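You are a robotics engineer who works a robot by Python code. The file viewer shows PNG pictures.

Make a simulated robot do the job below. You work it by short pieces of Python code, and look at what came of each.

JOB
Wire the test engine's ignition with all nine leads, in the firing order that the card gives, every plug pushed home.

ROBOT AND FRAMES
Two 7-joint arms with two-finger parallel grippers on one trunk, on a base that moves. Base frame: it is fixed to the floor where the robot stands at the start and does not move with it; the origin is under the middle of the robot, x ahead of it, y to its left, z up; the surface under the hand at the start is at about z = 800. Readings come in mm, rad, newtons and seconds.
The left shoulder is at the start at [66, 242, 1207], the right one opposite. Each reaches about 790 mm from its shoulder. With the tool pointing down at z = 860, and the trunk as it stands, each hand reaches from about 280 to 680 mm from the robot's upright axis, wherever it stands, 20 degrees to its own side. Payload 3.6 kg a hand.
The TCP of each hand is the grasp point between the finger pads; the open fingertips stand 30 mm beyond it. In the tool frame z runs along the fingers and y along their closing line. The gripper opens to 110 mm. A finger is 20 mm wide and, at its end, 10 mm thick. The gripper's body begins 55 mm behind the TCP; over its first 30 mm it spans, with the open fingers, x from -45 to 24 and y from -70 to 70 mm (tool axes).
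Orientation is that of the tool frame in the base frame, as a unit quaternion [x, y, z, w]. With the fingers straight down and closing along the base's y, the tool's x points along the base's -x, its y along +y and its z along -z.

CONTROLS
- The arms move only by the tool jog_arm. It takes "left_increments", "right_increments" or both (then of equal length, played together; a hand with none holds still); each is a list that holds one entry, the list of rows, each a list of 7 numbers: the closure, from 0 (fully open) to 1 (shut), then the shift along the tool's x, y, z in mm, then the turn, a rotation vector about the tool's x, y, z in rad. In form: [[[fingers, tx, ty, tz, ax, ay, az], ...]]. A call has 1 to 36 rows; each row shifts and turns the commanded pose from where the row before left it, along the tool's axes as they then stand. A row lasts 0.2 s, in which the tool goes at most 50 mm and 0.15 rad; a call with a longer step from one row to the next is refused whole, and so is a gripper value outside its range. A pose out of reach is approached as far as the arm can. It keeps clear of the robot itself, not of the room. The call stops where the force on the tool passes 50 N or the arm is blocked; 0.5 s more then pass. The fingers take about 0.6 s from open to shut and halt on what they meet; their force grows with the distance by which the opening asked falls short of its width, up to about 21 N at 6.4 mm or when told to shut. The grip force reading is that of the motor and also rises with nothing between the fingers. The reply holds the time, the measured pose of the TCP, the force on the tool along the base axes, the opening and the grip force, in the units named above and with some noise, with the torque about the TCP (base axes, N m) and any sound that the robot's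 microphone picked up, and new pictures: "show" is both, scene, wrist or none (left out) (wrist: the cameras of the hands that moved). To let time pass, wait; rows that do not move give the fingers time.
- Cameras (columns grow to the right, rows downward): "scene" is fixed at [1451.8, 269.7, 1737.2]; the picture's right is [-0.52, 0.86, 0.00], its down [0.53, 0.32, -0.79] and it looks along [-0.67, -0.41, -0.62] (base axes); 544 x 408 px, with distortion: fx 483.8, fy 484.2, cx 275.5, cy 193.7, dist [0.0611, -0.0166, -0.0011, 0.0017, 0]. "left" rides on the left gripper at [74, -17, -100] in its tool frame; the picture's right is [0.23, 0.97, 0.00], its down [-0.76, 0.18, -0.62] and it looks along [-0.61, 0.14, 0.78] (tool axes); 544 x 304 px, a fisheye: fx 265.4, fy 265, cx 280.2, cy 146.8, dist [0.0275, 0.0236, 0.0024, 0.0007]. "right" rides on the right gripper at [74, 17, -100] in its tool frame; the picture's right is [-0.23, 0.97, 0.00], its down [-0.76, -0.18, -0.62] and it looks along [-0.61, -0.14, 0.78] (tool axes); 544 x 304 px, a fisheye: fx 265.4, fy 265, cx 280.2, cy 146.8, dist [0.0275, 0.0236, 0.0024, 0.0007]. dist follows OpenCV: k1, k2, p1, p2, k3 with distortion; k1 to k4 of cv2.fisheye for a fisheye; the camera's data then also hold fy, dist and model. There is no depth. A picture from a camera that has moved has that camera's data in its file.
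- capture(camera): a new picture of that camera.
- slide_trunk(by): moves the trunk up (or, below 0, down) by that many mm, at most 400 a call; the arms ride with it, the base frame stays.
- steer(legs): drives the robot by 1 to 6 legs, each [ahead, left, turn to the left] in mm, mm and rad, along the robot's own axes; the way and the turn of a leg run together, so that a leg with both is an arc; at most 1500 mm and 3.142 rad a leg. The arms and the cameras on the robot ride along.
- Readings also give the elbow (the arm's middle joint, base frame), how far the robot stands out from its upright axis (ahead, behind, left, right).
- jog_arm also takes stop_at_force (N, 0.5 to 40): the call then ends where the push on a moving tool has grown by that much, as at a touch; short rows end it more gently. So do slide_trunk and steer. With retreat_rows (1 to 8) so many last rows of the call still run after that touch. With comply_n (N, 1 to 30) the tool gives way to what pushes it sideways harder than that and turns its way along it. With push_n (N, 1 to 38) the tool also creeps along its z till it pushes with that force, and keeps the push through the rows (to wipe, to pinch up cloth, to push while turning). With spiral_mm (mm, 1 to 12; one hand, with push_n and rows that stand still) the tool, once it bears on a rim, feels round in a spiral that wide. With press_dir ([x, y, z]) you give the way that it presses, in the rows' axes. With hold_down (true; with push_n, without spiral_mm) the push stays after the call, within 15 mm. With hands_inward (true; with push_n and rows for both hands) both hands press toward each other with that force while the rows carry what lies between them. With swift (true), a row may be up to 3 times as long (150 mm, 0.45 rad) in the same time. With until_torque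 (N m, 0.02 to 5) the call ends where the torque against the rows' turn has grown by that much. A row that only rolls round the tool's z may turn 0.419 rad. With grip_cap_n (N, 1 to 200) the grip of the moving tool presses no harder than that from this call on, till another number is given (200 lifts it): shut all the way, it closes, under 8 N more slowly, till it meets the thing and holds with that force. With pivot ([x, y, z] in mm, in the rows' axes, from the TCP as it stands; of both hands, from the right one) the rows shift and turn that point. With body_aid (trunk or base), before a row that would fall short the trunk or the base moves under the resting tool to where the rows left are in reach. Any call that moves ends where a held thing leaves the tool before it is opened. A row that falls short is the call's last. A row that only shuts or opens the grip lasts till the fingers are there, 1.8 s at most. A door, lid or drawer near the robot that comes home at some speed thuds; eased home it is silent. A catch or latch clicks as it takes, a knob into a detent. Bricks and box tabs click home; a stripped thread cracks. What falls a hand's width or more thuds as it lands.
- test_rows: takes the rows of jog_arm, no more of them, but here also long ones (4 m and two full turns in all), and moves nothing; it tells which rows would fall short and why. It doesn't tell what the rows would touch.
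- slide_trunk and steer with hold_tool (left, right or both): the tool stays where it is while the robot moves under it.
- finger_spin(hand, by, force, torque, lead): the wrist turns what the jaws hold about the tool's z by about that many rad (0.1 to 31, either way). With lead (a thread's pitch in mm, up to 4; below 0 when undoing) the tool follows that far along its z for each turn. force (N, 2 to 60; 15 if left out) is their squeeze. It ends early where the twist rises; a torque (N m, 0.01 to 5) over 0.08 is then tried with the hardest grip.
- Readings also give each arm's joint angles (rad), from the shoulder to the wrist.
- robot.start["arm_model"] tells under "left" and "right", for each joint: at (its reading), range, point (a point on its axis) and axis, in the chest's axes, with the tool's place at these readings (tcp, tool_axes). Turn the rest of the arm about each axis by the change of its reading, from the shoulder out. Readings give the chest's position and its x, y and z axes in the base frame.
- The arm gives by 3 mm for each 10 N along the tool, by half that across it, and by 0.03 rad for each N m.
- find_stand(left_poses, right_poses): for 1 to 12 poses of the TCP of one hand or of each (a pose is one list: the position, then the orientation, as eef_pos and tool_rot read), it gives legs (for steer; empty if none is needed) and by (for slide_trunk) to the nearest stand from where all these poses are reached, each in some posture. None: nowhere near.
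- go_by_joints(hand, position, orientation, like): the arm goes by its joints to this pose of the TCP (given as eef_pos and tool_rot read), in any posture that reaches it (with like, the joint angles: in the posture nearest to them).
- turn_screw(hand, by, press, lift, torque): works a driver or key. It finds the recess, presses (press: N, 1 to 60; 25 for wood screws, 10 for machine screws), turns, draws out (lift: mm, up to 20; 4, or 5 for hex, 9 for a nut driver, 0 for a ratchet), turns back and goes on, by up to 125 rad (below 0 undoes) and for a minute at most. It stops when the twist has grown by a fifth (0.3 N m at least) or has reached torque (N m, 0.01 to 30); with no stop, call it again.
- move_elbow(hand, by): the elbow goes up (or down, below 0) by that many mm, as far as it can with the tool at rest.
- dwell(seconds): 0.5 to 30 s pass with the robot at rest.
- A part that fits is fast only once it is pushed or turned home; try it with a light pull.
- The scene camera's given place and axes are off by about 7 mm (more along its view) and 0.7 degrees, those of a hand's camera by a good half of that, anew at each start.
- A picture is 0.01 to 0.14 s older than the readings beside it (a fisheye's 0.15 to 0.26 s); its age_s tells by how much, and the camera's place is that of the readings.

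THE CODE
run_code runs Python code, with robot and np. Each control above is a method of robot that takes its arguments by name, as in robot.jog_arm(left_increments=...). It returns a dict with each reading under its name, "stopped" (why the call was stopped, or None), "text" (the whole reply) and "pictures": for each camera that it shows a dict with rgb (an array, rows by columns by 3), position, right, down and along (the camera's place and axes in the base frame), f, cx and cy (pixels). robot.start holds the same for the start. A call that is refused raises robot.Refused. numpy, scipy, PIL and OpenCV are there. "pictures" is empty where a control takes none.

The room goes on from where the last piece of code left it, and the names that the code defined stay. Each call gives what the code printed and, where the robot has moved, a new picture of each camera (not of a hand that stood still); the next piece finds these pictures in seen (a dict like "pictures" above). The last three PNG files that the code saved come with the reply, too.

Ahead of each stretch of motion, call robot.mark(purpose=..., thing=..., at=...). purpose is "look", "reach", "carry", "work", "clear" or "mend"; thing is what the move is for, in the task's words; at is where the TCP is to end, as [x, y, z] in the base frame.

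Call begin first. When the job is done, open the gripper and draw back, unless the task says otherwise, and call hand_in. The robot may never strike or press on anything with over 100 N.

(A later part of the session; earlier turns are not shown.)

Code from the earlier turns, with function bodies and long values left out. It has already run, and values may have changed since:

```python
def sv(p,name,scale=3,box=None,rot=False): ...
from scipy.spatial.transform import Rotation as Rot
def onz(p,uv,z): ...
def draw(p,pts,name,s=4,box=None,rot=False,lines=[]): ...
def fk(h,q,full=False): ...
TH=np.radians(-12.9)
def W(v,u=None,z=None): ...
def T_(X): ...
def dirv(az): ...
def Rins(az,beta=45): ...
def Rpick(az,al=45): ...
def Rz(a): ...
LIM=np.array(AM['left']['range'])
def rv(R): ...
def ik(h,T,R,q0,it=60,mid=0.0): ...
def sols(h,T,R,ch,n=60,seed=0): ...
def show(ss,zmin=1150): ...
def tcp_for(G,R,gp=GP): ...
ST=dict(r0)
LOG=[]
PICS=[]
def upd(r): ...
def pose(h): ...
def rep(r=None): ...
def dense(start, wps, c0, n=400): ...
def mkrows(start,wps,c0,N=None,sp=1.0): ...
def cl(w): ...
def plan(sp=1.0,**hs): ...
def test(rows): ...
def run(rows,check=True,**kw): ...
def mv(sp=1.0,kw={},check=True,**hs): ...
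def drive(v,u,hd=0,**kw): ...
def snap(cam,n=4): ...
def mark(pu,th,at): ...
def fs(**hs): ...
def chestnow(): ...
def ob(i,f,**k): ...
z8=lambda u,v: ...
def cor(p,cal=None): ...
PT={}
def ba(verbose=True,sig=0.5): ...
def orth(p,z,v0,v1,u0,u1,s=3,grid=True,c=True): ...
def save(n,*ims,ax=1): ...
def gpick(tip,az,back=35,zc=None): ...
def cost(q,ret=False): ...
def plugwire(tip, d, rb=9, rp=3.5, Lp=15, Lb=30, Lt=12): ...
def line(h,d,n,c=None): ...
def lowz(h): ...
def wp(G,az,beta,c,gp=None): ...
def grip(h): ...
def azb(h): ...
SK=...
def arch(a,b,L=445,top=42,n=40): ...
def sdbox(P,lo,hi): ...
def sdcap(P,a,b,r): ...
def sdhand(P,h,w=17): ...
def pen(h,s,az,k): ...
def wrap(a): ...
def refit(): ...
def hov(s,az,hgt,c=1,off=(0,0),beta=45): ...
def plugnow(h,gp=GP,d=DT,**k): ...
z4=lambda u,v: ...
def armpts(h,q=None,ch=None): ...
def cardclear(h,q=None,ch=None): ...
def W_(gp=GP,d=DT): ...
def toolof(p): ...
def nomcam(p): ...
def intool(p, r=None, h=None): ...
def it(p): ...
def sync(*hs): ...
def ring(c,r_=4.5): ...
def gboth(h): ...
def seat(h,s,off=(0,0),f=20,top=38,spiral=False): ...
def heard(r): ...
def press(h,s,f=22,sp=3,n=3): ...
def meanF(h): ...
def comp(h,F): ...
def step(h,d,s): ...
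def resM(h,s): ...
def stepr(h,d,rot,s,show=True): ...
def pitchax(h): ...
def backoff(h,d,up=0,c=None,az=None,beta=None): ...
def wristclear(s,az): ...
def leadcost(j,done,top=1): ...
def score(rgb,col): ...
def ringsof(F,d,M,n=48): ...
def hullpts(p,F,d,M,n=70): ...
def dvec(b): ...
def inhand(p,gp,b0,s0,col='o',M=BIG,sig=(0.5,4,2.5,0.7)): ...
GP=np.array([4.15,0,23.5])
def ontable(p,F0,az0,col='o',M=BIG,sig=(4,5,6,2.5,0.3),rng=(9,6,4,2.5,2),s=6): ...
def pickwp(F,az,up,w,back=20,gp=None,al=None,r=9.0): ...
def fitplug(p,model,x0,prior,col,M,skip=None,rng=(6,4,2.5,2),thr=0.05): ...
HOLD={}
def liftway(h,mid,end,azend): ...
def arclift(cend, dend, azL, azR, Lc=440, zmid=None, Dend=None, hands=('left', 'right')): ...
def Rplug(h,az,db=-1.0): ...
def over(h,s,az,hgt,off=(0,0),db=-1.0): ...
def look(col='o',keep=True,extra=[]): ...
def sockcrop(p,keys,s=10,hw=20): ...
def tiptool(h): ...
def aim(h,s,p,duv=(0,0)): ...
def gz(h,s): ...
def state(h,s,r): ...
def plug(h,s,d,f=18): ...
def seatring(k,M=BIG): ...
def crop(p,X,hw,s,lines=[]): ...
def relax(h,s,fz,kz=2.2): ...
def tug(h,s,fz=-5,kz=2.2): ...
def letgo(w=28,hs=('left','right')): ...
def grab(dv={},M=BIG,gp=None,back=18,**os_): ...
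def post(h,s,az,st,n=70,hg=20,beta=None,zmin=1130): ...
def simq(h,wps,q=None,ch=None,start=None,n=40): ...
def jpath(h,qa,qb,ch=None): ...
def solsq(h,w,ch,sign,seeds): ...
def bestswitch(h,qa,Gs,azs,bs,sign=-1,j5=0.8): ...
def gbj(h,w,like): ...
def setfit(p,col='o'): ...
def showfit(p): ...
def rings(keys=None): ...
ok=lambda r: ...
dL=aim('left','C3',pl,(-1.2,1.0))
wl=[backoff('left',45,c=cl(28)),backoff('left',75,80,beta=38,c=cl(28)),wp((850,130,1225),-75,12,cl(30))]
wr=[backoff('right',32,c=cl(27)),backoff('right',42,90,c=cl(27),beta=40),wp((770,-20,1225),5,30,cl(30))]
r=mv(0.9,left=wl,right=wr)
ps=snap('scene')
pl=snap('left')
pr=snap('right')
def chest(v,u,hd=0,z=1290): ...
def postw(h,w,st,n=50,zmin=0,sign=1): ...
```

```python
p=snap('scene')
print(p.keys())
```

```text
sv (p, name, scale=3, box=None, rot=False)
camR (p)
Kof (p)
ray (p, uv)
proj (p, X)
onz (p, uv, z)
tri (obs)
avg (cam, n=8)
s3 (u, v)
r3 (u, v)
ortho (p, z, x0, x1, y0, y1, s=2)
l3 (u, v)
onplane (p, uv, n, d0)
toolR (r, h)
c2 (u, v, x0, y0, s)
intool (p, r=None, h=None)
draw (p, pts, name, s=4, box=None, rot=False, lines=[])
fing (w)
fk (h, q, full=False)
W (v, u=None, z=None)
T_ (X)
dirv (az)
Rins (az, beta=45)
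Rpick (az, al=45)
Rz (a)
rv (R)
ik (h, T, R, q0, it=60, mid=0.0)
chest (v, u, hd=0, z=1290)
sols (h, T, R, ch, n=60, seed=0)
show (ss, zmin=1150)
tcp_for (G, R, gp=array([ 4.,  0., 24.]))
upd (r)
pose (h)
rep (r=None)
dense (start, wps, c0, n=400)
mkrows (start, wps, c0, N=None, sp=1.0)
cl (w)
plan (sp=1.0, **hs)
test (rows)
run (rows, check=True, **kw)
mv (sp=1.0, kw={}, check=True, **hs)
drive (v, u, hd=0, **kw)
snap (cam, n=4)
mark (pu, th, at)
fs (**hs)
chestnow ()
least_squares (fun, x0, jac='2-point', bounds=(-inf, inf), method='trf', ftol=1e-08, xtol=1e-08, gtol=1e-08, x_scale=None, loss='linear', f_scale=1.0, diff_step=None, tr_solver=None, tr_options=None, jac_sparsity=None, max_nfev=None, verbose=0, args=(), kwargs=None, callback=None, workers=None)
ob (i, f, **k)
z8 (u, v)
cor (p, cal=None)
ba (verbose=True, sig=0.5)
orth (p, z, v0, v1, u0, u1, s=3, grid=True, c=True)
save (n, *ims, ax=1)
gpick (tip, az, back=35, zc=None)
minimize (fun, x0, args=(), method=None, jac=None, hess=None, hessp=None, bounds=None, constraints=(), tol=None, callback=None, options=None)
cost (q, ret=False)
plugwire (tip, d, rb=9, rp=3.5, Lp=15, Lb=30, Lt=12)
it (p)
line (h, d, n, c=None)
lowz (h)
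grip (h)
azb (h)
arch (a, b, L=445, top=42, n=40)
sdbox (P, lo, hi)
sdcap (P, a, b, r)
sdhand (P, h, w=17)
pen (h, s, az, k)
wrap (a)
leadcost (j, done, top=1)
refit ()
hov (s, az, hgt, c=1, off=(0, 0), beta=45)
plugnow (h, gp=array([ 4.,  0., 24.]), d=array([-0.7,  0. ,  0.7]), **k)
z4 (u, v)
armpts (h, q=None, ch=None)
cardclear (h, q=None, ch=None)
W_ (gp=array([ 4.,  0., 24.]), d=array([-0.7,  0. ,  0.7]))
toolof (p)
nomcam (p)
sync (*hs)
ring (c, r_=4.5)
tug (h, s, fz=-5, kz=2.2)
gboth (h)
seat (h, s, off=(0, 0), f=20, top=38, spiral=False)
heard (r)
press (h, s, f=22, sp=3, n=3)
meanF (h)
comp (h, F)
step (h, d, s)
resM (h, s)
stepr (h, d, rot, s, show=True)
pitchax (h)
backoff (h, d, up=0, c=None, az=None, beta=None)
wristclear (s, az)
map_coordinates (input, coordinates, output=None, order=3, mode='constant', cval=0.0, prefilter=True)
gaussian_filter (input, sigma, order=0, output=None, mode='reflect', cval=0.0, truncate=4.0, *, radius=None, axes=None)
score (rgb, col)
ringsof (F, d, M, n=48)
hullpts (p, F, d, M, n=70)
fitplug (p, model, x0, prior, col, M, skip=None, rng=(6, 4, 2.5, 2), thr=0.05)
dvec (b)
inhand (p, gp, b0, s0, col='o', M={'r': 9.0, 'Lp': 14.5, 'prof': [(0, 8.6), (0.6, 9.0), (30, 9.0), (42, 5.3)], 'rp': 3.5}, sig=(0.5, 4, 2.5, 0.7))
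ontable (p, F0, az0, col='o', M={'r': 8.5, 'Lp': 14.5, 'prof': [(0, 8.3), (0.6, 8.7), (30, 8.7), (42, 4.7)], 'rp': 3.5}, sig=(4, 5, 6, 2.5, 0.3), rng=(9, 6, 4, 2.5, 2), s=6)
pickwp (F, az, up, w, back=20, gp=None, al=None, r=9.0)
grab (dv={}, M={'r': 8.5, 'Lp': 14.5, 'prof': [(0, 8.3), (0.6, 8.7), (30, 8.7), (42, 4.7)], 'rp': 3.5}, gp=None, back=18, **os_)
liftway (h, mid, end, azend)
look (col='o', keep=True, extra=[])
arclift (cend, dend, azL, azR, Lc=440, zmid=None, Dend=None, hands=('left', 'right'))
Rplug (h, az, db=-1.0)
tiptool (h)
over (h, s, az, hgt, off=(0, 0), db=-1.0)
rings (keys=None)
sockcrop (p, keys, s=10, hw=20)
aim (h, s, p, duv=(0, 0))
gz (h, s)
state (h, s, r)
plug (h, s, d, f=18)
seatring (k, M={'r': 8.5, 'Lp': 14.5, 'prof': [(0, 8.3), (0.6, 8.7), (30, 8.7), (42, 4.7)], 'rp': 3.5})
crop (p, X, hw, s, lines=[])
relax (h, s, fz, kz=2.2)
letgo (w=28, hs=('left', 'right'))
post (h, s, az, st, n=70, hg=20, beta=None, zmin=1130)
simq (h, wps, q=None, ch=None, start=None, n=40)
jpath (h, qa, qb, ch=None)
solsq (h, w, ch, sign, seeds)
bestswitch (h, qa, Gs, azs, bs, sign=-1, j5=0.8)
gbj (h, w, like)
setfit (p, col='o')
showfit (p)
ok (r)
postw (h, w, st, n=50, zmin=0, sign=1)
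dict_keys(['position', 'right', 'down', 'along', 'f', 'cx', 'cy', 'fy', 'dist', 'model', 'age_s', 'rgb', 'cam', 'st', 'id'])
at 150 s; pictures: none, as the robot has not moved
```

```python
print(SK); print(HOLD)
p=snap('scene'); sv(p,'sc.png',3)
```

```text
{'T1': array([764.8, -29.4, 918.3]), 'T2': array([783.8,   3.5, 918.3]), 'T3': array([821.7,   3.7, 918.3]), 'T4': array([840.6, -29.1, 918.3]), 'T5': array([821.7, -62. , 918.3]), 'T6': array([783.8, -62.2, 918.3]), 'TC': array([802.7, -29.3, 919.1]), 'C1': array([970.3, 183. , 945. ]), 'C2': array([970.3,  98.3, 945. ]), 'C3': array([970.4,  13.5, 945. ]), 'C6': array([ 971.1, -240.6,  945.1]), 'coilc': array([803.6, 239.6, 933.9]), 'coilgreen': array([803.1, 207.9, 920.9]), 'coilred': array([803.4, 272.1, 921.2]), 'mod': array([793.8, 105.1, 856.7]), 'supply': array([860.5, 455.8, 893.6]), 'C4': array([970.5, -71.1, 945.1]), 'C5': array([ 970.8, -155.9,  945.1])}
{}
at 150 s; pictures: sc.png
```

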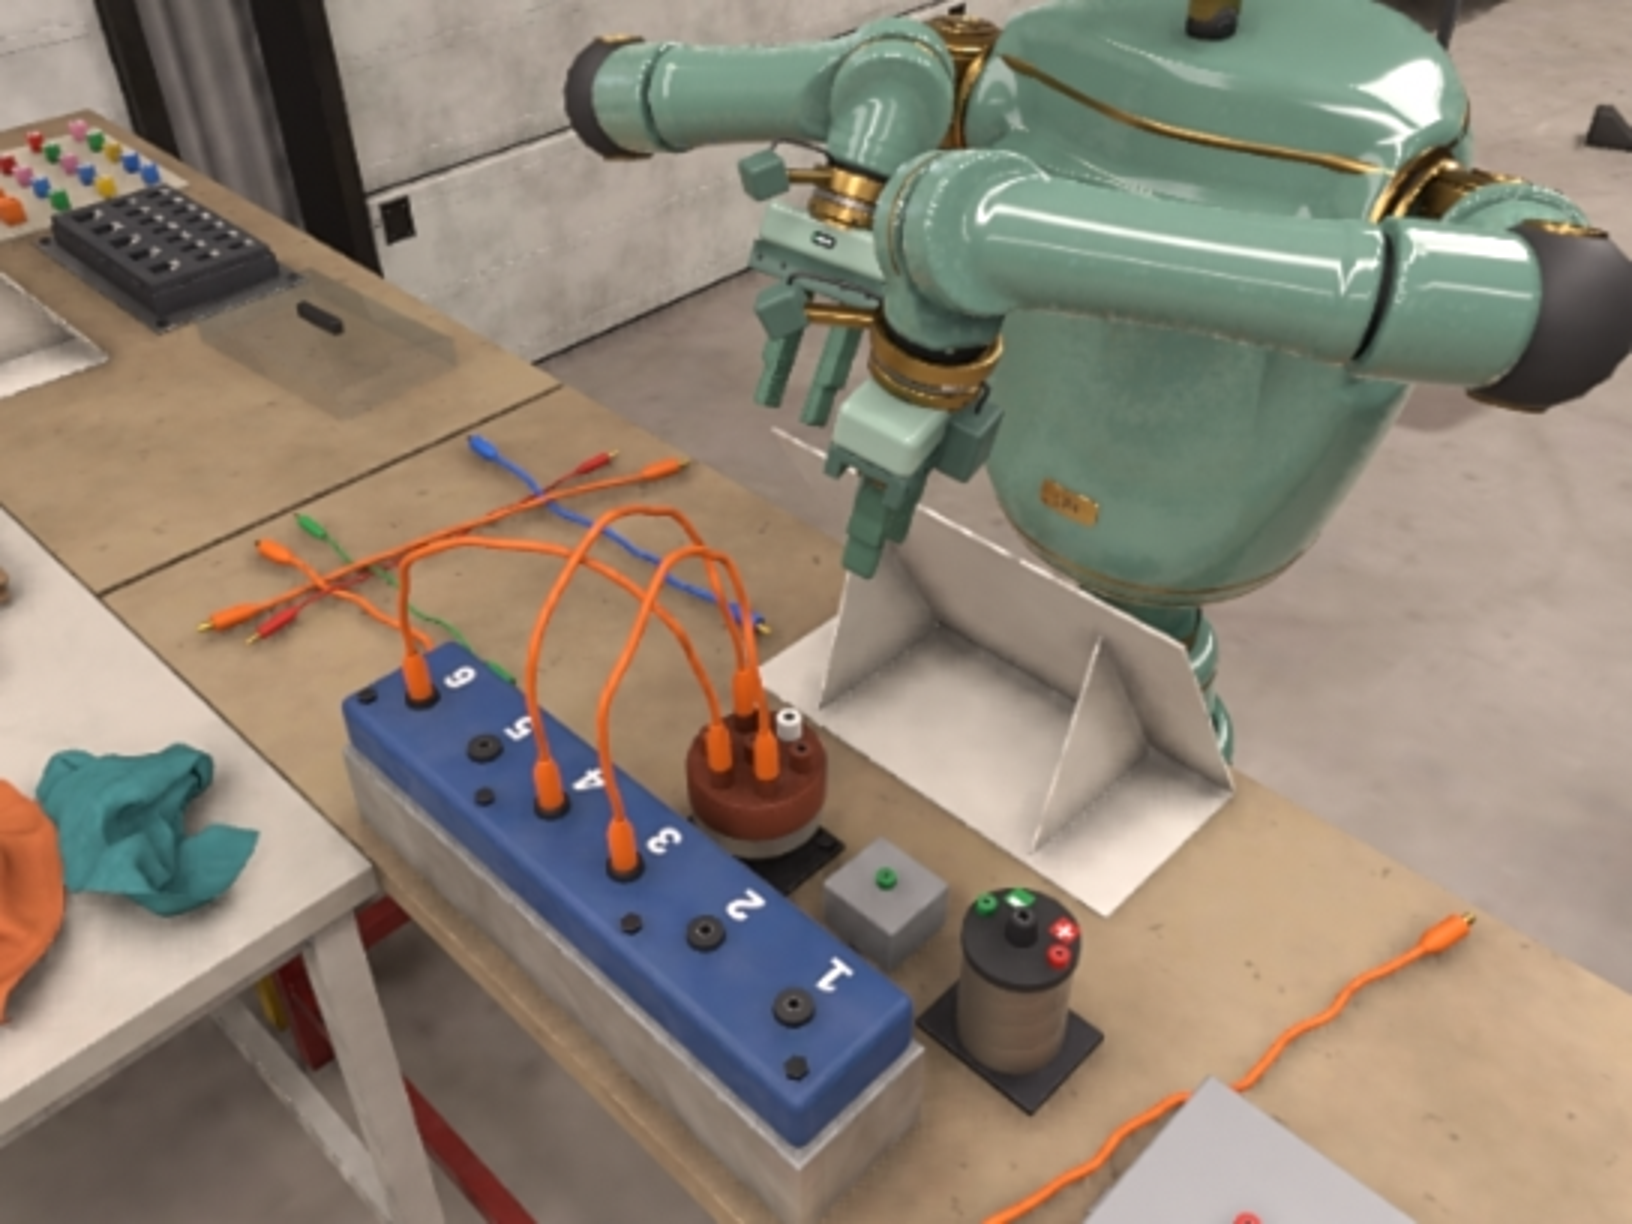

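```python
rep()
st=(314,-445,0,1290);ch=chest(*st)
qa=np.array(ST['right_joint angles'])
print('right now at stand',armpts('right',qa,ch)); print('left',armpts('left',None,ch)[0][[1,3,5,6]],armpts('left',None,ch)[1])
for z in(1290,1240,1200):
    postw('right',pickwp((889,-703),-87,0,30),(314,-445,0,z))
    postw('right',pickwp((880,-790),-87,15,30),(314,-445,0,z))
    postw('left',pickwp((858,-268),90,0,30),(314,-445,0,z))
print(LIM)
```

```text
l tcp [ 845.4  138.1 1246. ] F [-0.7 -0.5 -0.5] open 29.4 gf 0.0 el [ 644.9  390.7 1390.7] q [2.02, 0.51, -1.69, 1.43, -1.74, 1.8, -0.93]
r tcp [ 755.5  -20.  1240.6] F [-0.6 -0.6  0.1] open 30.2 gf 0.0 el [ 663.1 -307.1 1331.9] q [1.76, 0.38, -1.29, 2.03, 2.07, -2.23, -0.88]
base [324.4  26.8] -0.97 chest [ 350.3   24.6 1289.3] t 150.3
right now at stand (array([[ 360.4, -618.4, 1288.8],
       [ 360.3, -686.5, 1288.8],
       [ 446.7, -720.7, 1298.9],
       [ 657.9, -774.5, 1331.6],
       [ 674.8, -683.8, 1359.9],
       [ 650.8, -494.9, 1405.6],
       [ 678.2, -491.8, 1358.1]]), array([ 745.5, -484.4, 1241.2]))
left [[ 360.5 -203.  1288.8]
 [ 628.3  -76.5 1391. ]
 [ 823.2 -286.4 1433.2]
 [ 826.2 -297.6 1379.5]] [ 833.8 -325.1 1247.5]
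right (314, -445, 0, 1290) 0
right (314, -445, 0, 1290) 0
left (314, -445, 0, 1290) 0
right (314, -445, 0, 1240) 3
    [1.23, -0.15, -2.05, 0.28, -2.62, 1.79, -1.47] [ 641.6 -614.6 1094.9] 0.24 360
    [1.25, -0.16, -2.18, 0.28, -2.48, 1.77, -1.45] [ 642.3 -614.  1096.4] 0.24 360
    [1.28, -0.19, -2.54, 0.28, -2.08, 1.7, -1.42] [ 642.8 -610.4 1099.4] 0.03 358
right (314, -445, 0, 1240) 3
    [1.36, 0.24, -2.03, 0.85, -2.71, 1.86, -1.34] [ 662.5 -735.5 1130.4] 0.16 448
    [1.43, 0.2, -2.23, 0.85, -2.48, 1.75, -1.25] [ 669.3 -725.2 1145.7] 0.33 448
    [1.51, 0.12, -2.51, 0.85, -2.16, 1.6, -1.16] [ 676.2 -705.8 1163.8] 0.06 445
left (314, -445, 0, 1240) 0
right (314, -445, 0, 1200) 3
    [1.44, 0.05, -2.08, 0.79, -2.65, 2.0, -1.36] [ 680.4 -677.  1102. ] 0.21 385
    [1.48, 0.03, -2.2, 0.79, -2.49, 1.92, -1.31] [ 683.1 -670.9 1111.8] 0.36 385
    [1.57, -0.06, -2.5, 0.79, -2.12, 1.75, -1.2] [ 686.4 -650.7 1131.8] 0.06 380
right (314, -445, 0, 1200) 3
    [1.5, 0.33, -2.05, 1.09, -2.73, 1.99, -1.34] [ 676.6 -764.1 1123.6] 0.13 448
    [1.6, 0.28, -2.26, 1.09, -2.48, 1.84, -1.22] [ 684.7 -749.6 1145.7] 0.3 448
    [1.68, 0.19, -2.5, 1.09, -2.19, 1.66, -1.11] [ 691.4 -726.7 1167.5] 0.06 448
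left (314, -445, 0, 1200) 3
    [1.4, -0.14, -2.08, 0.67, -2.65, 2.14, -1.36] [ 669.5 -273.1 1093.7] 0.21 32
    [1.44, -0.17, -2.21, 0.68, -2.48, 2.07, -1.3] [ 671.3 -278.  1102.3] 0.23 39
    [1.52, -0.25, -2.53, 0.67, -2.05, 1.89, -1.2] [ 671.3 -296.4 1120.3] 0.03 60
[[-1.2  3. ]
 [-0.4  2.6]
 [-2.6  2.6]
 [ 0.   2.5]
 [-2.9  2.9]
 [-2.9  2.9]
 [-3.   3. ]]
at 150 s; pictures: none, as the robot has not moved
```

```python
last=None
for l in LOG:
    k=[x for x in l if 'stands' in x]
    if not k or 'chest position' not in l: continue
    b=l['robot x, y, heading'];cur=(tuple(np.round(T_([b[0],b[1],0])[:2]/10)*10),round(l['chest position'][2]/10)*10)
    if cur!=last: print(cur,l[k[0]],l['clock'],[ (x,l[x]) for x in l if 'trunk' in x])
    last=cur
st=(314,-445,0,1290);ch=chest(*st)
res=[]
for G in[(800,-690,950),(780,-650,1000),(800,-700,1050),(760,-700,1100),(760,-620,1100),(760,-750,1000),(720,-700,1150)]:
  for az in(60,90):
    for b in(-30,0,30,50):
        w=wp(G,az,b,1)
        for q in solsq('right',w,ch,1,[[1.7,.6,-1.9,1.5,-2.2,1.7,-1.0],[1.2,.9,-1.5,1.9,-1,1.,-1.0],[1.,1.,-1.4,2,1,.8,-2.5],[1.7,.6,-1.9,1.5,2.5,1.7,1.0]]):
            res.append((*jpath('right',qa,q,ch),G,az,b,np.round(q,2).tolist()))
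res.sort(key=lambda x:x[0])
for r in res[:15]: print(r)
```

```text
((np.float64(0.0), np.float64(0.0)), 1290) [471.0, 270.0, 308.0, 556.0] 1.5 [('trunk travel left (down, up)', [-403.0, 360.0])]
((np.float64(310.0), np.float64(-440.0)), 1290) [470.0, 274.0, 309.0, 556.0] 5.1 [('trunk travel left (down, up)', [-403.0, 360.0])]
((np.float64(330.0), np.float64(-140.0)), 1290) [608.0, 281.0, 531.0, 516.0] 28.0 [('trunk travel left (down, up)', [-403.0, 360.0])]
((np.float64(310.0), np.float64(-440.0)), 1290) [491.0, 271.0, 537.0, 546.0] 66.6 [('trunk travel left (down, up)', [-404.0, 359.0])]
((np.float64(340.0), np.float64(-180.0)), 1290) [604.0, 285.0, 487.0, 579.0] 90.0 [('the trunk leant on something, up to 8 N', ''), ('trunk travel left (down, up)', [-404.0, 359.0])]
((np.float64(320.0), np.float64(-180.0)), 1290) [603.0, 299.0, 487.0, 579.0] 91.2 [('trunk travel left (down, up)', [-404.0, 359.0])]
((np.float64(320.0), np.float64(-430.0)), 1290) [529.0, 295.0, 536.0, 335.0] 115.3 [('trunk travel left (down, up)', [-405.0, 358.0])]
((np.float64(320.0), np.float64(30.0)), 1290) [599.0, 295.0, 486.0, 474.0] 132.4 [('trunk travel left (down, up)', [-405.0, 358.0])]
(np.float64(150.01442855522336), np.float64(31.880207066592515), (780, -650, 1000), 60, 50, [1.93, 1.04, -2.49, 1.95, -0.41, 0.16, -1.46])
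(np.float64(166.1673171125924), np.float64(33.89747278872875), (800, -690, 950), 60, 50, [1.62, 1.08, -2.24, 1.72, -0.41, 0.33, -1.69])
(np.float64(191.31343280935425), np.float64(43.135370644041906), (800, -700, 1050), 60, 50, [2.01, 1.19, -2.38, 1.87, -0.79, 0.48, -1.27])
(np.float64(206.22500105273116), np.float64(46.11857201758048), (760, -620, 1100), 90, 50, [1.94, 1.04, -2.14, 1.82, -0.83, 0.95, -1.62])
(np.float64(210.4487245163206), np.float64(44.806055917055836), (760, -750, 1000), 60, 50, [1.65, 1.39, -2.09, 1.85, -0.86, 0.57, -1.47])
(np.float64(212.73103116340815), np.float64(52.37670966687764), (800, -690, 950), 60, 30, [1.95, 0.85, -2.57, 1.76, -1.11, 0.37, -0.76])
(np.float64(214.9182293640842), np.float64(43.22538820636375), (780, -650, 1000), 90, 50, [1.64, 0.98, -2.08, 1.57, -0.75, 0.95, -1.91])
(np.float64(215.65321035810283), np.float64(59.23083271872718), (760, -620, 1100), 60, 30, [2.41, 0.82, -2.57, 2.12, -1.34, 0.58, -0.31])
(np.float64(216.57372855092112), np.float64(52.816297477428364), (760, -700, 1100), 60, 50, [2.1, 1.4, -2.26, 2.07, -1.21, 0.66, -0.94])
(np.float64(217.59819043484183), np.float64(54.401887979063495), (760, -750, 1000), 60, 50, [1.14, 1.41, -1.51, 1.85, -1.07, 0.65, -1.36])
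(np.float64(217.97303256862756), np.float64(55.164955061275954), (760, -750, 1000), 60, 50, [1.1, 1.41, -1.47, 1.85, -1.08, 0.66, -1.35])
(np.float64(218.92325918846217), np.float64(55.242451774227), (800, -690, 950), 60, 50, [1.1, 1.16, -1.54, 1.72, -1.18, 0.52, -1.19])
(np.float64(218.92502508852454), np.float64(53.071497236111206), (760, -620, 1100), 90, 30, [2.25, 0.82, -2.41, 1.88, -1.0, 0.92, -1.3])
(np.float64(220.9365548605018), np.float64(58.704810996963666), (780, -650, 1000), 60, 30, [2.11, 0.83, -2.57, 1.96, -1.43, 0.41, -0.36])
(np.float64(221.47172746606446), np.float64(61.05595630716288), (780, -650, 1000), 60, 50, [1.27, 1.2, -1.64, 1.95, -1.5, 0.49, -0.73])
at 150 s; pictures: none, as the robot has not moved
```

```python
p=snap('scene');q=cor(p)
pts=np.array([(1025,525),(1070,565),(1150,592),(1230,585),(1310,540),(1170,612)])/3
for z in(820,860,900,940,980):
    print(z,[np.round(T_(onz(q,a,z))[:2]).tolist() for a in pts])
sv(p,'o.png',6,(300,110,500,290))
for i in range(len(PICS)):
    if PICS[i]['cam']=='scene':
        b=PICS[i]['st']['robot x, y, heading'];print(i,T_([b[0],b[1],0])[:2],end='; ')
```

```text
820 [[307.0, -134.0], [331.0, -57.0], [311.0, 28.0], [246.0, 79.0], [122.0, 97.0], [324.0, 60.0]]
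860 [[354.0, -102.0], [376.0, -28.0], [357.0, 53.0], [295.0, 102.0], [176.0, 119.0], [370.0, 84.0]]
900 [[400.0, -70.0], [421.0, 1.0], [404.0, 78.0], [344.0, 125.0], [230.0, 141.0], [415.0, 108.0]]
940 [[446.0, -38.0], [467.0, 29.0], [450.0, 103.0], [393.0, 147.0], [285.0, 163.0], [461.0, 131.0]]
980 [[492.0, -6.0], [512.0, 58.0], [496.0, 128.0], [442.0, 170.0], [339.0, 185.0], [506.0, 155.0]]
0 [3.8 2.8]; 15 [ 312.9 -437.4]; 20 [ 331.9 -140. ]; 29 [ 331.9 -140. ]; 31 [ 331.9 -140. ]; 33 [ 331.9 -140. ]; 35 [ 331.9 -140. ]; 39 [ 331.9 -140. ]; 42 [ 331.9 -140. ]; 48 [ 314.5 -436.7]; 50 [ 314.4 -436.7]; 56 [ 322.7 -184.4]; 60 [ 322.7 -184.4]; 66 [ 322.7 -184.4]; 69 [ 315.6 -434.4]; 79 [324.4  26.8]; 83 [324.4  26.8]; 86 [324.4  26.8]; 87 [324.4  26.8]; 88 [324.4  26.8];
at 150 s; pictures: o.png
```

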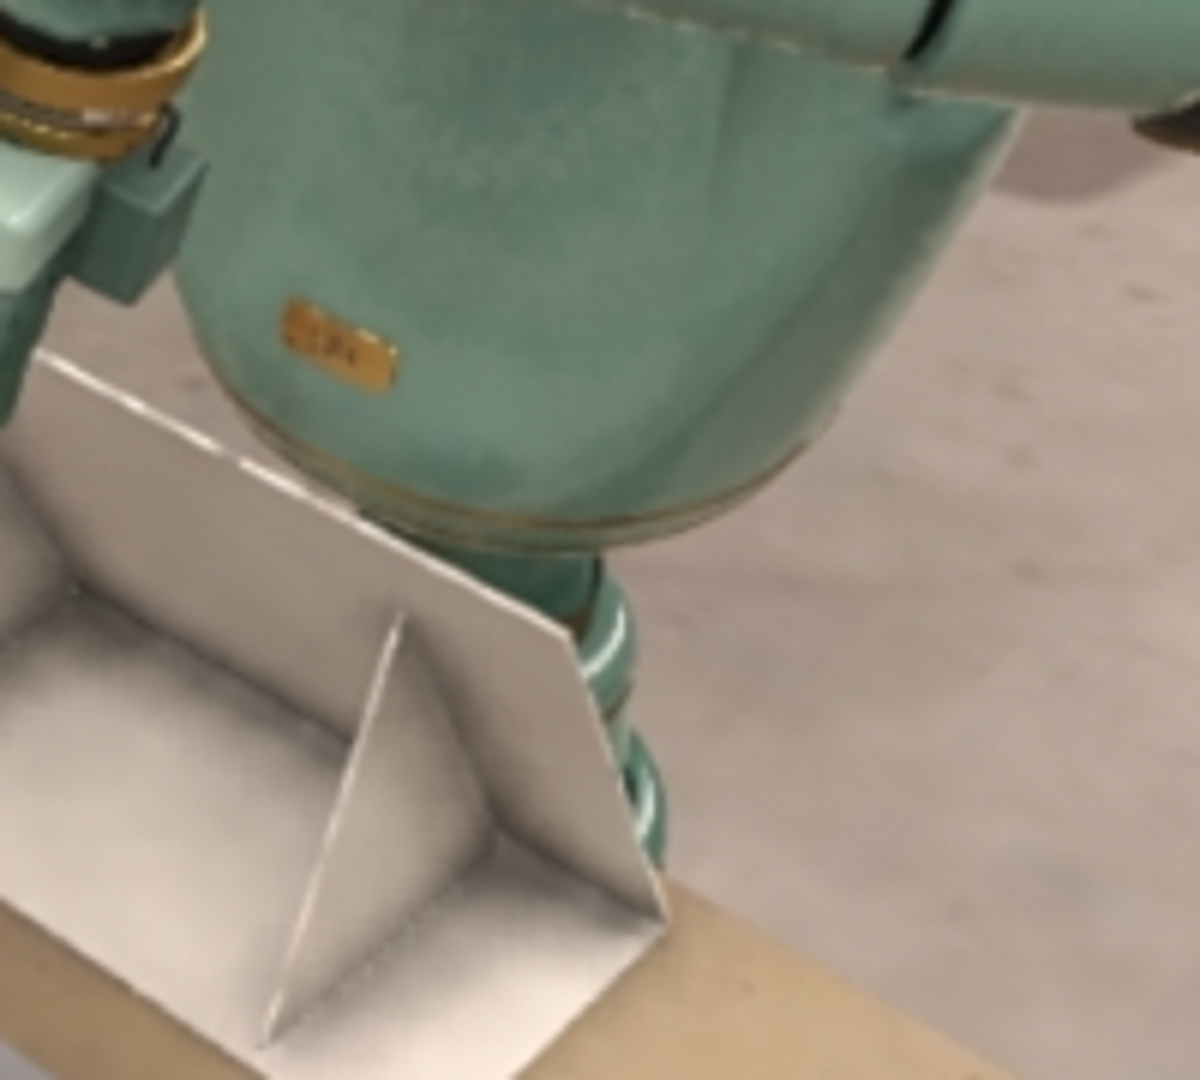

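```python
mark('reach','orange lead',pickwp((889,-703),-87,0,30)[0])
r=drive(313,-445,0);rep(r)
b=ST['robot x, y, heading'];bv=T_([b[0],b[1],0])
if not r['stopped'] and bv[0]<319:
    r=upd(robot.slide_trunk(by=-90));rep(r)
```

```text
l tcp [ 832.  -323.9 1245.7] F [-0.6 -0.8  0.1] open 29.4 gf 0.1 el [ 628.1  -74.5 1389.9] q [2.02, 0.51, -1.69, 1.43, -1.74, 1.8, -0.93]
r tcp [ 745.6 -482.5 1240.9] F [ 0.3 -0.1 -0.7] open 30.2 gf 0.0 el [ 659.3 -773.1 1328.4] q [1.76, 0.38, -1.29, 2.03, 2.07, -2.23, -0.88]
base [ 313.2 -445.1] 0.12 chest [ 340.4 -443.6 1290.2] t 153.8
  > stops so far: 1
l tcp [ 833.  -323.3 1157.8] F [-0.4  0.3  0.1] open 29.4 gf 0.1 el [ 645.5  -59.7 1297.4] q [2.08, 0.56, -1.64, 1.55, -1.76, 1.81, -0.86]
r tcp [ 745.3 -482.1 1149.8] F [0.  0.3 0.2] open 30.2 gf 0.0 el [ 656.9 -784.8 1314.7] q [2.11, 0.41, -1.56, 2.1, 2.05, -1.87, -0.95]
base [ 313.1 -444.9] 0.12 chest [ 363.8 -443.2 1200.2] t 155.5
  > stops so far: 1
at 156 s; pictures: scene, right, left
```

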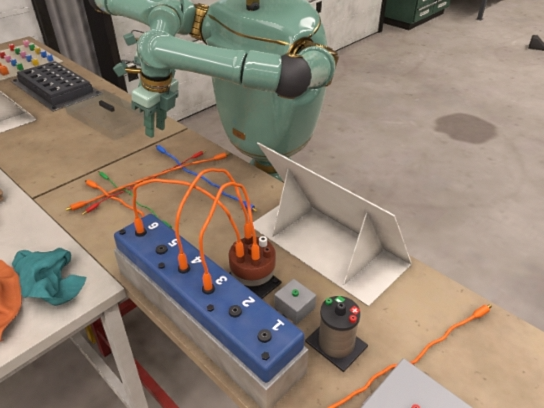

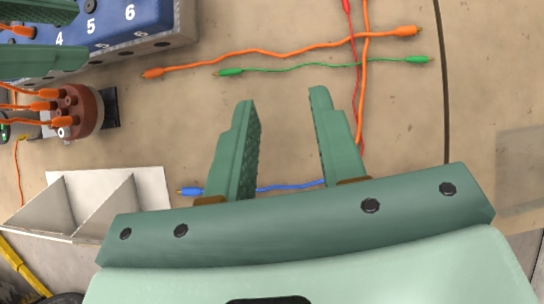

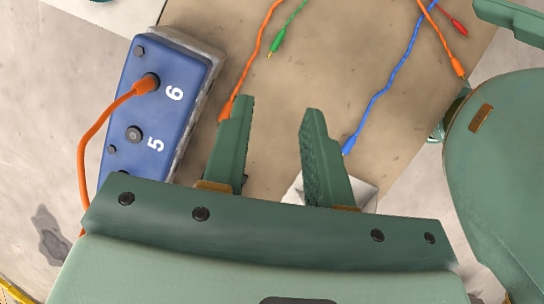

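```python
pr=snap('right');pl=snap('left')
save('o.png',orth(pr,805,740,1010,-800,-130,2.2))
qa=np.array(ST['right_joint angles']);ch=chestnow()
res=[]
for G in[(800,-690,950),(780,-650,950),(800,-700,1000),(850,-680,950),(850,-650,1000),(830,-650,900),(860,-700,900),(780,-600,950)]:
  for az in(60,75,90):
    for b in(10,30,50):
        w=wp(G,az,b,1)
        for q in solsq('right',w,ch,1,[[1.7,.6,-1.9,1.5,-2.2,1.7,-1.0],[2,.9,-2.3,1.9,-.8,.6,-1.0],[1.8,.9,-2.1,1.9,-.8,.6,-1.3]]):
            if np.minimum(q-LIM[:,0],LIM[:,1]-q).min()>.15 and q[5]>.25: res.append((*np.round(jpath('right',qa,q,ch)),G,az,b,np.round(q,2).tolist()))
res.sort(key=lambda x:x[0])
for r in res[:14]: print(r)
```

```text
(np.float64(181.0), np.float64(39.0), (780, -600, 950), 75, 50, [1.94, 1.05, -2.25, 1.98, -0.88, 0.45, -1.23])
(np.float64(183.0), np.float64(39.0), (830, -650, 900), 60, 50, [1.78, 1.06, -2.21, 1.83, -0.83, 0.28, -1.16])
(np.float64(184.0), np.float64(42.0), (850, -650, 1000), 60, 50, [2.13, 1.06, -2.33, 1.87, -0.88, 0.45, -1.0])
(np.float64(184.0), np.float64(39.0), (830, -650, 900), 60, 50, [1.77, 1.06, -2.21, 1.83, -0.84, 0.28, -1.15])
(np.float64(184.0), np.float64(40.0), (780, -600, 950), 75, 50, [1.92, 1.06, -2.22, 1.98, -0.92, 0.47, -1.21])
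(np.float64(187.0), np.float64(44.0), (850, -650, 1000), 60, 50, [2.1, 1.07, -2.29, 1.87, -0.93, 0.47, -0.97])
(np.float64(191.0), np.float64(41.0), (850, -680, 950), 60, 50, [1.93, 1.11, -2.23, 1.78, -0.81, 0.47, -1.23])
(np.float64(194.0), np.float64(40.0), (800, -690, 950), 60, 50, [2.06, 1.25, -2.38, 1.96, -0.92, 0.43, -1.15])
(np.float64(194.0), np.float64(42.0), (850, -680, 950), 60, 50, [1.9, 1.12, -2.19, 1.78, -0.85, 0.48, -1.2])
(np.float64(195.0), np.float64(39.0), (780, -650, 950), 75, 50, [1.93, 1.17, -2.23, 1.92, -0.85, 0.62, -1.43])
(np.float64(197.0), np.float64(42.0), (800, -690, 950), 60, 50, [2.01, 1.26, -2.32, 1.96, -0.98, 0.44, -1.11])
(np.float64(197.0), np.float64(39.0), (860, -700, 900), 60, 50, [1.69, 1.09, -2.09, 1.63, -0.7, 0.5, -1.46])
(np.float64(198.0), np.float64(41.0), (780, -650, 950), 75, 50, [1.89, 1.18, -2.18, 1.92, -0.9, 0.63, -1.4])
(np.float64(199.0), np.float64(40.0), (860, -700, 900), 60, 50, [1.68, 1.09, -2.07, 1.63, -0.72, 0.51, -1.45])
at 156 s; pictures: o.png
```

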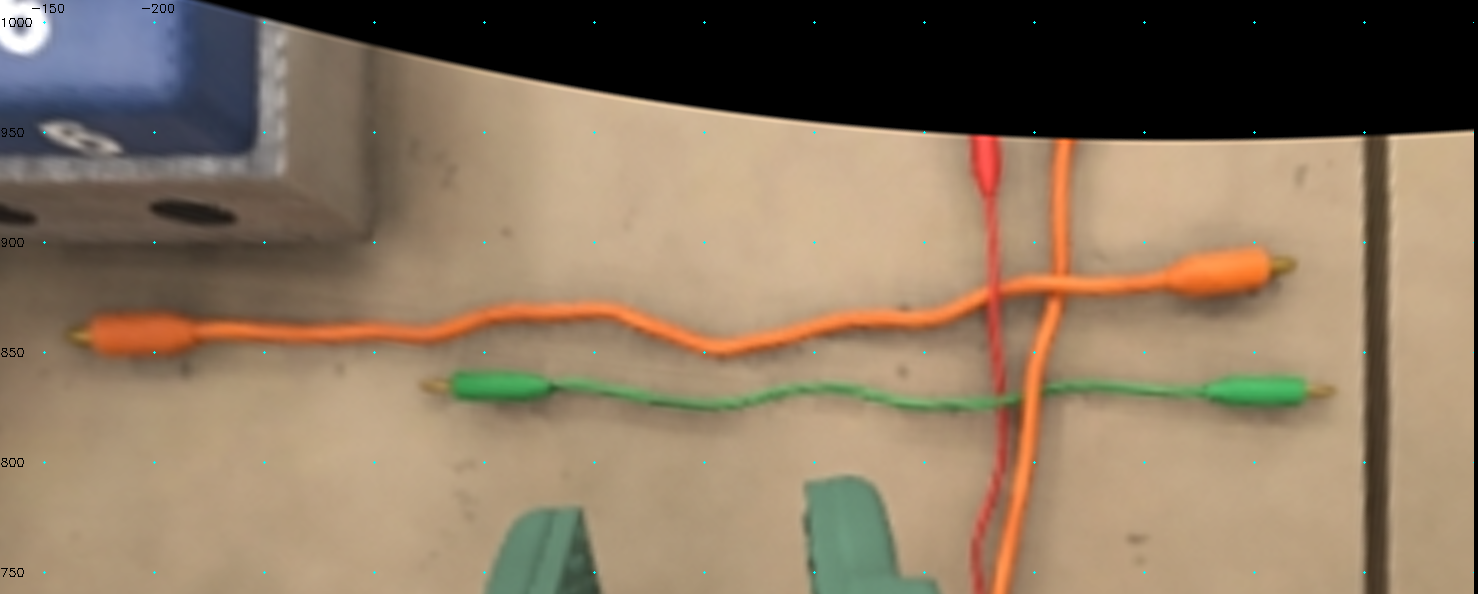

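```python
w=wp((850,-650,1000),60,50,1);qb=np.array([2.1,1.07,-2.29,1.87,-0.93,0.47,-0.97])
for s in np.linspace(0,1,9):
    pt,t=armpts('right',qa+(qb-qa)*s);print(round(s,2),'tcp',t,'wr',pt[5],'el',pt[3])
o,im=ontable(pr,(889,-703),-85);print(o);o2,im2=ontable(pr,(857,-176),90);print(o2);save('o.png',im,im2)
pre=pickwp(o['F'],o['az'],40,30)
for q,e in simq('right',[wp((870,-660,930),85,0,cl(30)),pre],qb,None,w[:2],12): print(np.round(q,2).tolist(),round(e,1),armpts('right',q)[0][3])
```

```text
0.0 tcp [ 745.  -481.2 1152.5] wr [ 649.8 -492.2 1316.7] el [ 657.1 -781.5 1315.6]
0.12 tcp [ 804.9 -482.7 1160.2] wr [ 681.6 -518.3 1300.3] el [ 650.  -805.8 1309.1]
0.25 tcp [ 856.9 -492.3 1175.8] wr [ 710.  -549.2 1282.1] el [ 641.  -829.5 1301.9]
0.38 tcp [ 893.  -507.4 1191.5] wr [ 734.1 -584.3 1261.8] el [ 630.  -852.3 1293.9]
0.5 tcp [ 910.  -524.6 1196.6] wr [ 753.1 -622.9 1239.6] el [ 617.  -874.2 1285.3]
0.62 tcp [ 909.6 -543.9 1182. ] wr [ 766.4 -664.2 1215.5] el [ 602.3 -894.8 1275.9]
0.75 tcp [ 896.  -569.8 1143.3] wr [ 773.3 -707.3 1189.7] el [ 585.7 -913.9 1266.1]
0.88 tcp [ 872.1 -609.2 1083.1] wr [ 773.4 -751.  1162.2] el [ 567.4 -931.5 1255.7]
1.0 tcp [ 838.8 -668.2 1011.1] wr [ 766.5 -794.4 1133.4] el [ 547.5 -947.3 1244.8]
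{'F': array([ 887. , -701.1,  808.7]), 'az': np.float64(-83.76345286349688), 'pitch': np.float64(-0.45974346982909237)}
{'F': array([ 857.1, -178.6,  808.7]), 'az': np.float64(91.49046406481146), 'pitch': np.float64(-0.8187506377664476)}
[2.1, 1.07, -2.29, 1.87, -0.93, 0.47, -0.97] 0.0 [ 547.9 -947.  1245.1]
[2.16, 0.96, -2.36, 1.81, -1.01, 0.58, -0.96] 0.1 [ 569.6 -927.2 1265.8]
[2.19, 0.84, -2.4, 1.74, -1.06, 0.69, -0.98] 0.0 [ 591.1 -903.4 1282.5]
[2.2, 0.72, -2.44, 1.66, -1.1, 0.8, -1.01] 0.0 [ 611.7 -876.  1295. ]
[2.19, 0.6, -2.48, 1.59, -1.14, 0.9, -1.06] 0.0 [ 630.9 -845.6 1302.7]
[2.18, 0.48, -2.52, 1.51, -1.18, 1.0, -1.11] 0.0 [ 648.2 -813.  1305.3]
[2.15, 0.36, -2.57, 1.43, -1.22, 1.08, -1.14] 0.0 [ 662.8 -778.9 1303.7]
[2.11, 0.27, -2.57, 1.39, -1.38, 1.17, -1.08] 0.3 [ 673.7 -753.1 1293.7]
[2.04, 0.19, -2.57, 1.34, -1.53, 1.28, -1.04] 0.2 [ 683.5 -727.6 1277.1]
[1.96, 0.11, -2.57, 1.27, -1.69, 1.4, -1.03] 0.3 [ 691.2 -703.2 1253.6]
[1.87, 0.04, -2.57, 1.17, -1.85, 1.54, -1.06] 0.3 [ 695.7 -680.3 1223.2]
[1.75, -0.03, -2.57, 1.05, -2.03, 1.7, -1.12] 0.2 [ 695.5 -659.2 1185.7]
at 156 s; pictures: o.png
```

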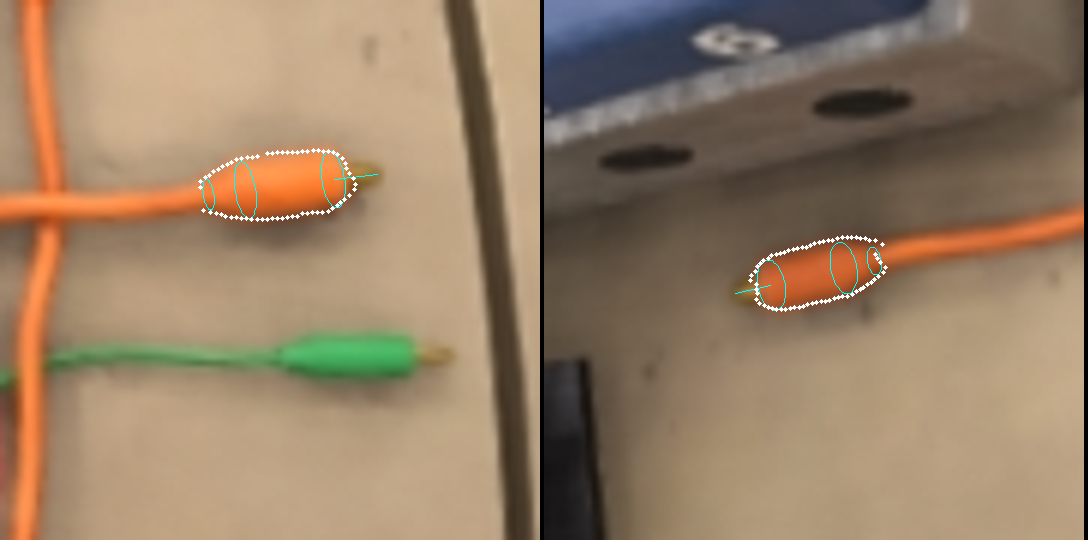

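```python
oR=o;oL0=o2
mark('reach','orange lead, right plug',pickwp(oR['F'],oR['az'],0,30)[0])
r=gbj('right',wp((850,-680,950),60,50,1),[1.9,1.12,-2.19,1.78,-0.85,0.48,-1.2]);rep(r)
rows=plan(0.95,right=[wp((872,-672,900),84,-5,cl(30)),pickwp(oR['F'],oR['az'],40,30)]);print(len(rows['right']));print(test(rows))
```

```text
l tcp [ 833.6 -324.2 1157.1] F [-0.2 -0.3  0.1] open 29.4 gf 0.2 el [ 645.5  -59.7 1297.4] q [2.08, 0.56, -1.65, 1.55, -1.76, 1.81, -0.86]
r tcp [ 839.4 -697.7  961.6] F [ 0.4  0.7 -0.1] open 30.2 gf 0.0 el [ 540.5 -957.2 1206.2] q [1.86, 1.13, -2.14, 1.79, -0.92, 0.49, -1.15]
base [ 313.1 -444.9] 0.12 chest [ 364.1 -443.2 1200.6] t 159.2
  > stops so far: 1
16
every row is in reach
at 159 s; pictures: scene, right
```

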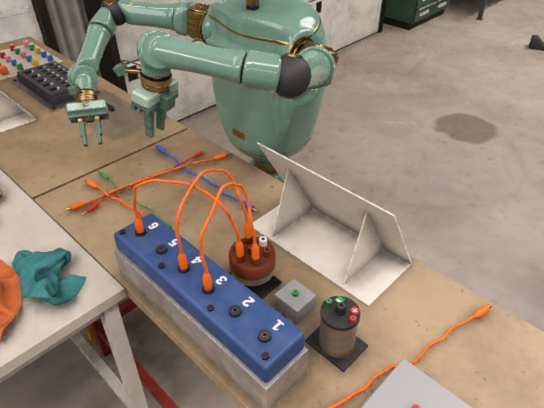

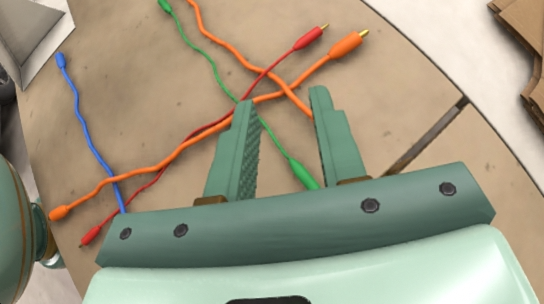

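```python
r=run(rows);rep(r)
p=snap('right');oR,im=ontable(p,oR['F'],oR['az']);print(oR);save('o.png',im)
```

```text
l tcp [ 833.6 -324.2 1156.8] F [ 0.2  0.7 -0.1] open 29.4 gf 0.1 el [ 645.5  -59.7 1297.4] q [2.08, 0.56, -1.65, 1.55, -1.76, 1.81, -0.86]
r tcp [ 882.1 -666.2  867.5] F [-0.5  1.   0.4] open 30.2 gf 0.1 el [ 695.8 -687.3 1169. ] q [1.68, 0.07, -2.35, 1.07, -2.33, 1.87, -1.19]
base [ 313.1 -444.9] 0.12 chest [ 364.5 -444.  1200.2] t 162.9
  > right joints allow a turn about the tool's z of: [4.363, -1.745]
  > stops so far: 1
{'F': array([ 888.1, -698.3,  808.5]), 'az': np.float64(-82.61470859580692), 'pitch': np.float64(3.793823100075954)}
at 163 s; pictures: scene, right, o.png
```

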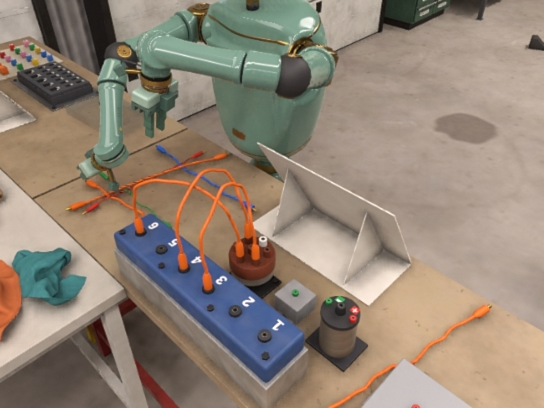

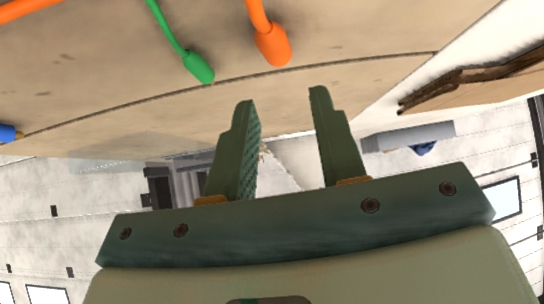

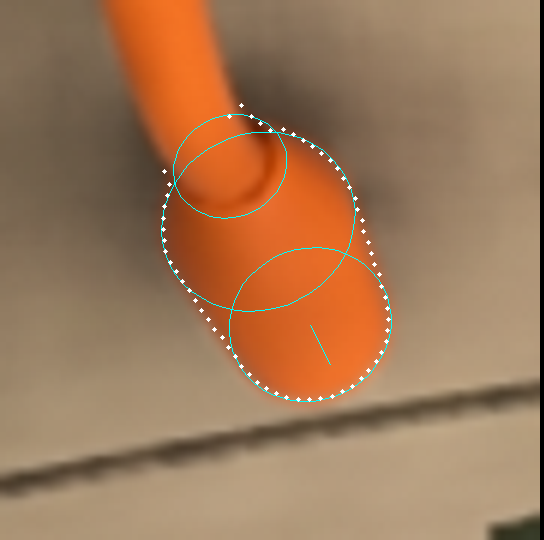

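```python
oR['F'][1]=-699.5;oR['pitch']=3.0
r=grab(right=oR);rep(r)
```

```text
right low 800.9 Fz 0.3
right G [ 887.5 -680.6  809.3] low 800.5 s 20.8 open 16.7 F [ 1.  -0.8  1.4]
l tcp [ 834.6 -323.4 1156.2] F [ 0.2 -0.9 -0.2] open 29.4 gf 0.1 el [ 645.5  -59.7 1297.4] q [2.08, 0.56, -1.65, 1.55, -1.76, 1.81, -0.86]
r tcp [ 885.7 -666.   828. ] F [ 1.  -0.8  1.4] open 16.7 gf 21.0 el [ 690.2 -669.4 1132.6] q [1.56, 0.02, -2.36, 0.91, -2.33, 1.81, -1.21]
base [ 313.1 -444.9] 0.12 chest [ 364.7 -443.9 1200.2] t 165.4
  > right joints allow a turn about the tool's z of: [4.363, -1.745]
  > stops so far: 1
at 165 s; pictures: scene, right
```

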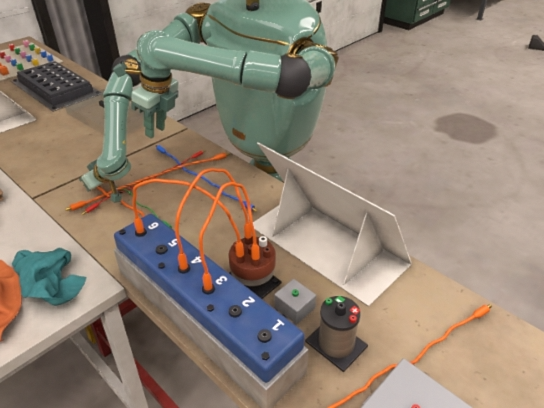

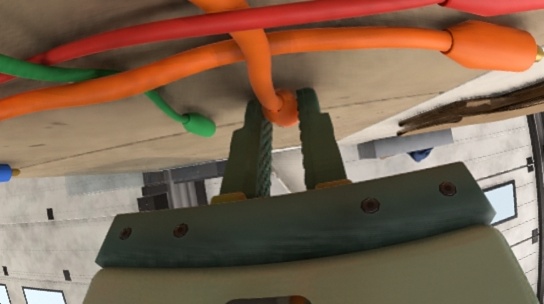

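```python
print(azb('left'),azb('right'))
g=grip('right');aR,bR=azb('right')
wR=[wp(g+[-1,-25,16],aR-1,bR,1),wp(g+[-6,-104,26],91,bR,1)]
wL=[wp((845,-322,1000),-82,-18,cl(30)),pickwp((858,-277),90,40,30)]
rowsL=plan(0.8,left=wL)['left'];rowsR=plan(0.35,right=wR)['right'];print(len(rowsL),len(rowsR))
rowsR=rowsR+[[1,0,0,0,0,0,0]]*(len(rowsL)-len(rowsR))
rows=dict(left=rowsL,right=rowsR);print(test(rows))
for q,e in simq('left',wL,n=8): pt,t=armpts('left',q);print(np.round(q,2).tolist(),round(e,1),pt[3],pt[5],cardclear('left',q))
for q,e in simq('right',wR,n=3): pt,t=armpts('right',q);print(np.round(q,2).tolist(),round(e,1),pt[3],pt[5])
```

```text
(np.float64(-74.09143827639063), np.float64(12.266388130664412)) (np.float64(97.21119212511437), np.float64(-48.240267404888066))
12 9
every row is in reach
[2.08, 0.56, -1.65, 1.55, -1.76, 1.8, -0.86] 0.0 [ 645.4  -61.  1296.6] [ 823.8 -284.5 1341.9] 158
[2.07, 0.47, -1.75, 1.51, -1.82, 1.85, -0.91] 0.0 [ 656.6  -84.2 1296.4] [ 833.4 -313.1 1310.5] 155
[2.05, 0.38, -1.85, 1.47, -1.88, 1.88, -0.95] 0.0 [ 668.2 -110.9 1291.9] [ 842.2 -341.5 1272.8] 150
[2.02, 0.28, -1.95, 1.4, -1.93, 1.91, -0.99] 0.0 [ 679.3 -141.6 1281.8] [ 850.  -369.4 1229.1] 142
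[1.97, 0.17, -2.05, 1.32, -1.98, 1.93, -1.03] 0.0 [ 688.4 -175.3 1264.9] [ 854.9 -396.2 1179.4] 130
[1.89, 0.05, -2.16, 1.22, -2.04, 1.95, -1.06] 0.1 [ 693.9 -210.  1239.9] [ 856.8 -419.2 1123.6] 113
[1.79, -0.07, -2.28, 1.06, -2.09, 1.97, -1.11] 0.1 [ 693.6 -246.5 1204.2] [ 857.8 -438.  1062. ] 93
[1.63, -0.21, -2.43, 0.82, -2.14, 1.99, -1.21] 0.0 [ 682.2 -285.4 1152.9] [ 858.  -452.8  995.1] 72
[1.56, 0.02, -2.36, 0.91, -2.33, 1.81, -1.21] 0.0 [ 690.1 -669.1 1131.3] [ 868.5 -525.3  954.6]
[1.64, 0.15, -2.37, 1.05, -2.33, 1.8, -1.18] 0.1 [ 693.8 -710.8 1156.5] [ 872.7 -572.7  975.6]
[1.67, 0.27, -2.38, 1.09, -2.33, 1.77, -1.18] 0.1 [ 689.5 -747.6 1164. ] [ 878.8 -628.1  980.6]
at 165 s; pictures: scene
```

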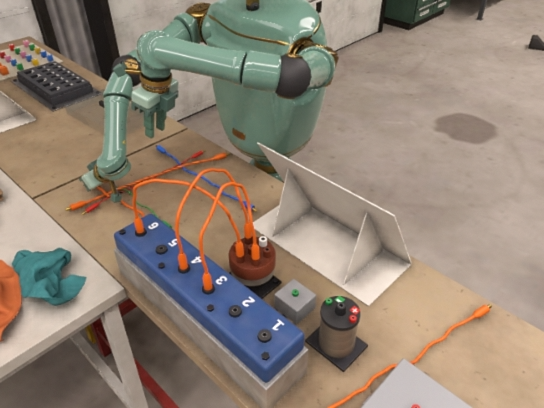

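```python
mark('reach','orange lead, left plug',pickwp((858,-277),90,0,30)[0])
r=run(rows);rep(r);print(cardclear('left'))
p=snap('left');save('o2.png',orth(p,808,790,920,-420,-220,4))
oL,im=ontable(p,(858,-277),90,sig=(8,12,8,2.5,.3),rng=(14,9,6,4,2.5,2));print(oL);save('o.png',im)
```

```text
l tcp [ 854.5 -309.7  868.2] F [-1.  -1.1  0.7] open 29.4 gf 0.1 el [ 683.6 -275.2 1148.6] q [1.61, -0.17, -2.33, 0.85, -2.28, 2.06, -1.23]
r tcp [ 879.8 -771.9  851.9] F [-0.2 -0.  -0.2] open 16.7 gf 21.1 el [ 686.8 -751.  1159. ] q [1.66, 0.28, -2.36, 1.09, -2.35, 1.78, -1.19]
base [ 313.1 -444.9] 0.12 chest [ 364.8 -444.  1200.2] t 168.3
  > left joints allow a turn about the tool's z of: [1.745, -4.363]
  > right joints allow a turn about the tool's z of: [4.363, -1.92]
  > stops so far: 1
64
{'F': array([ 860.1, -282.7,  808.9]), 'az': np.float64(92.85307260704408), 'pitch': np.float64(-1.6296004522332321)}
at 168 s; pictures: scene, right, left, o2.png, o.png
```

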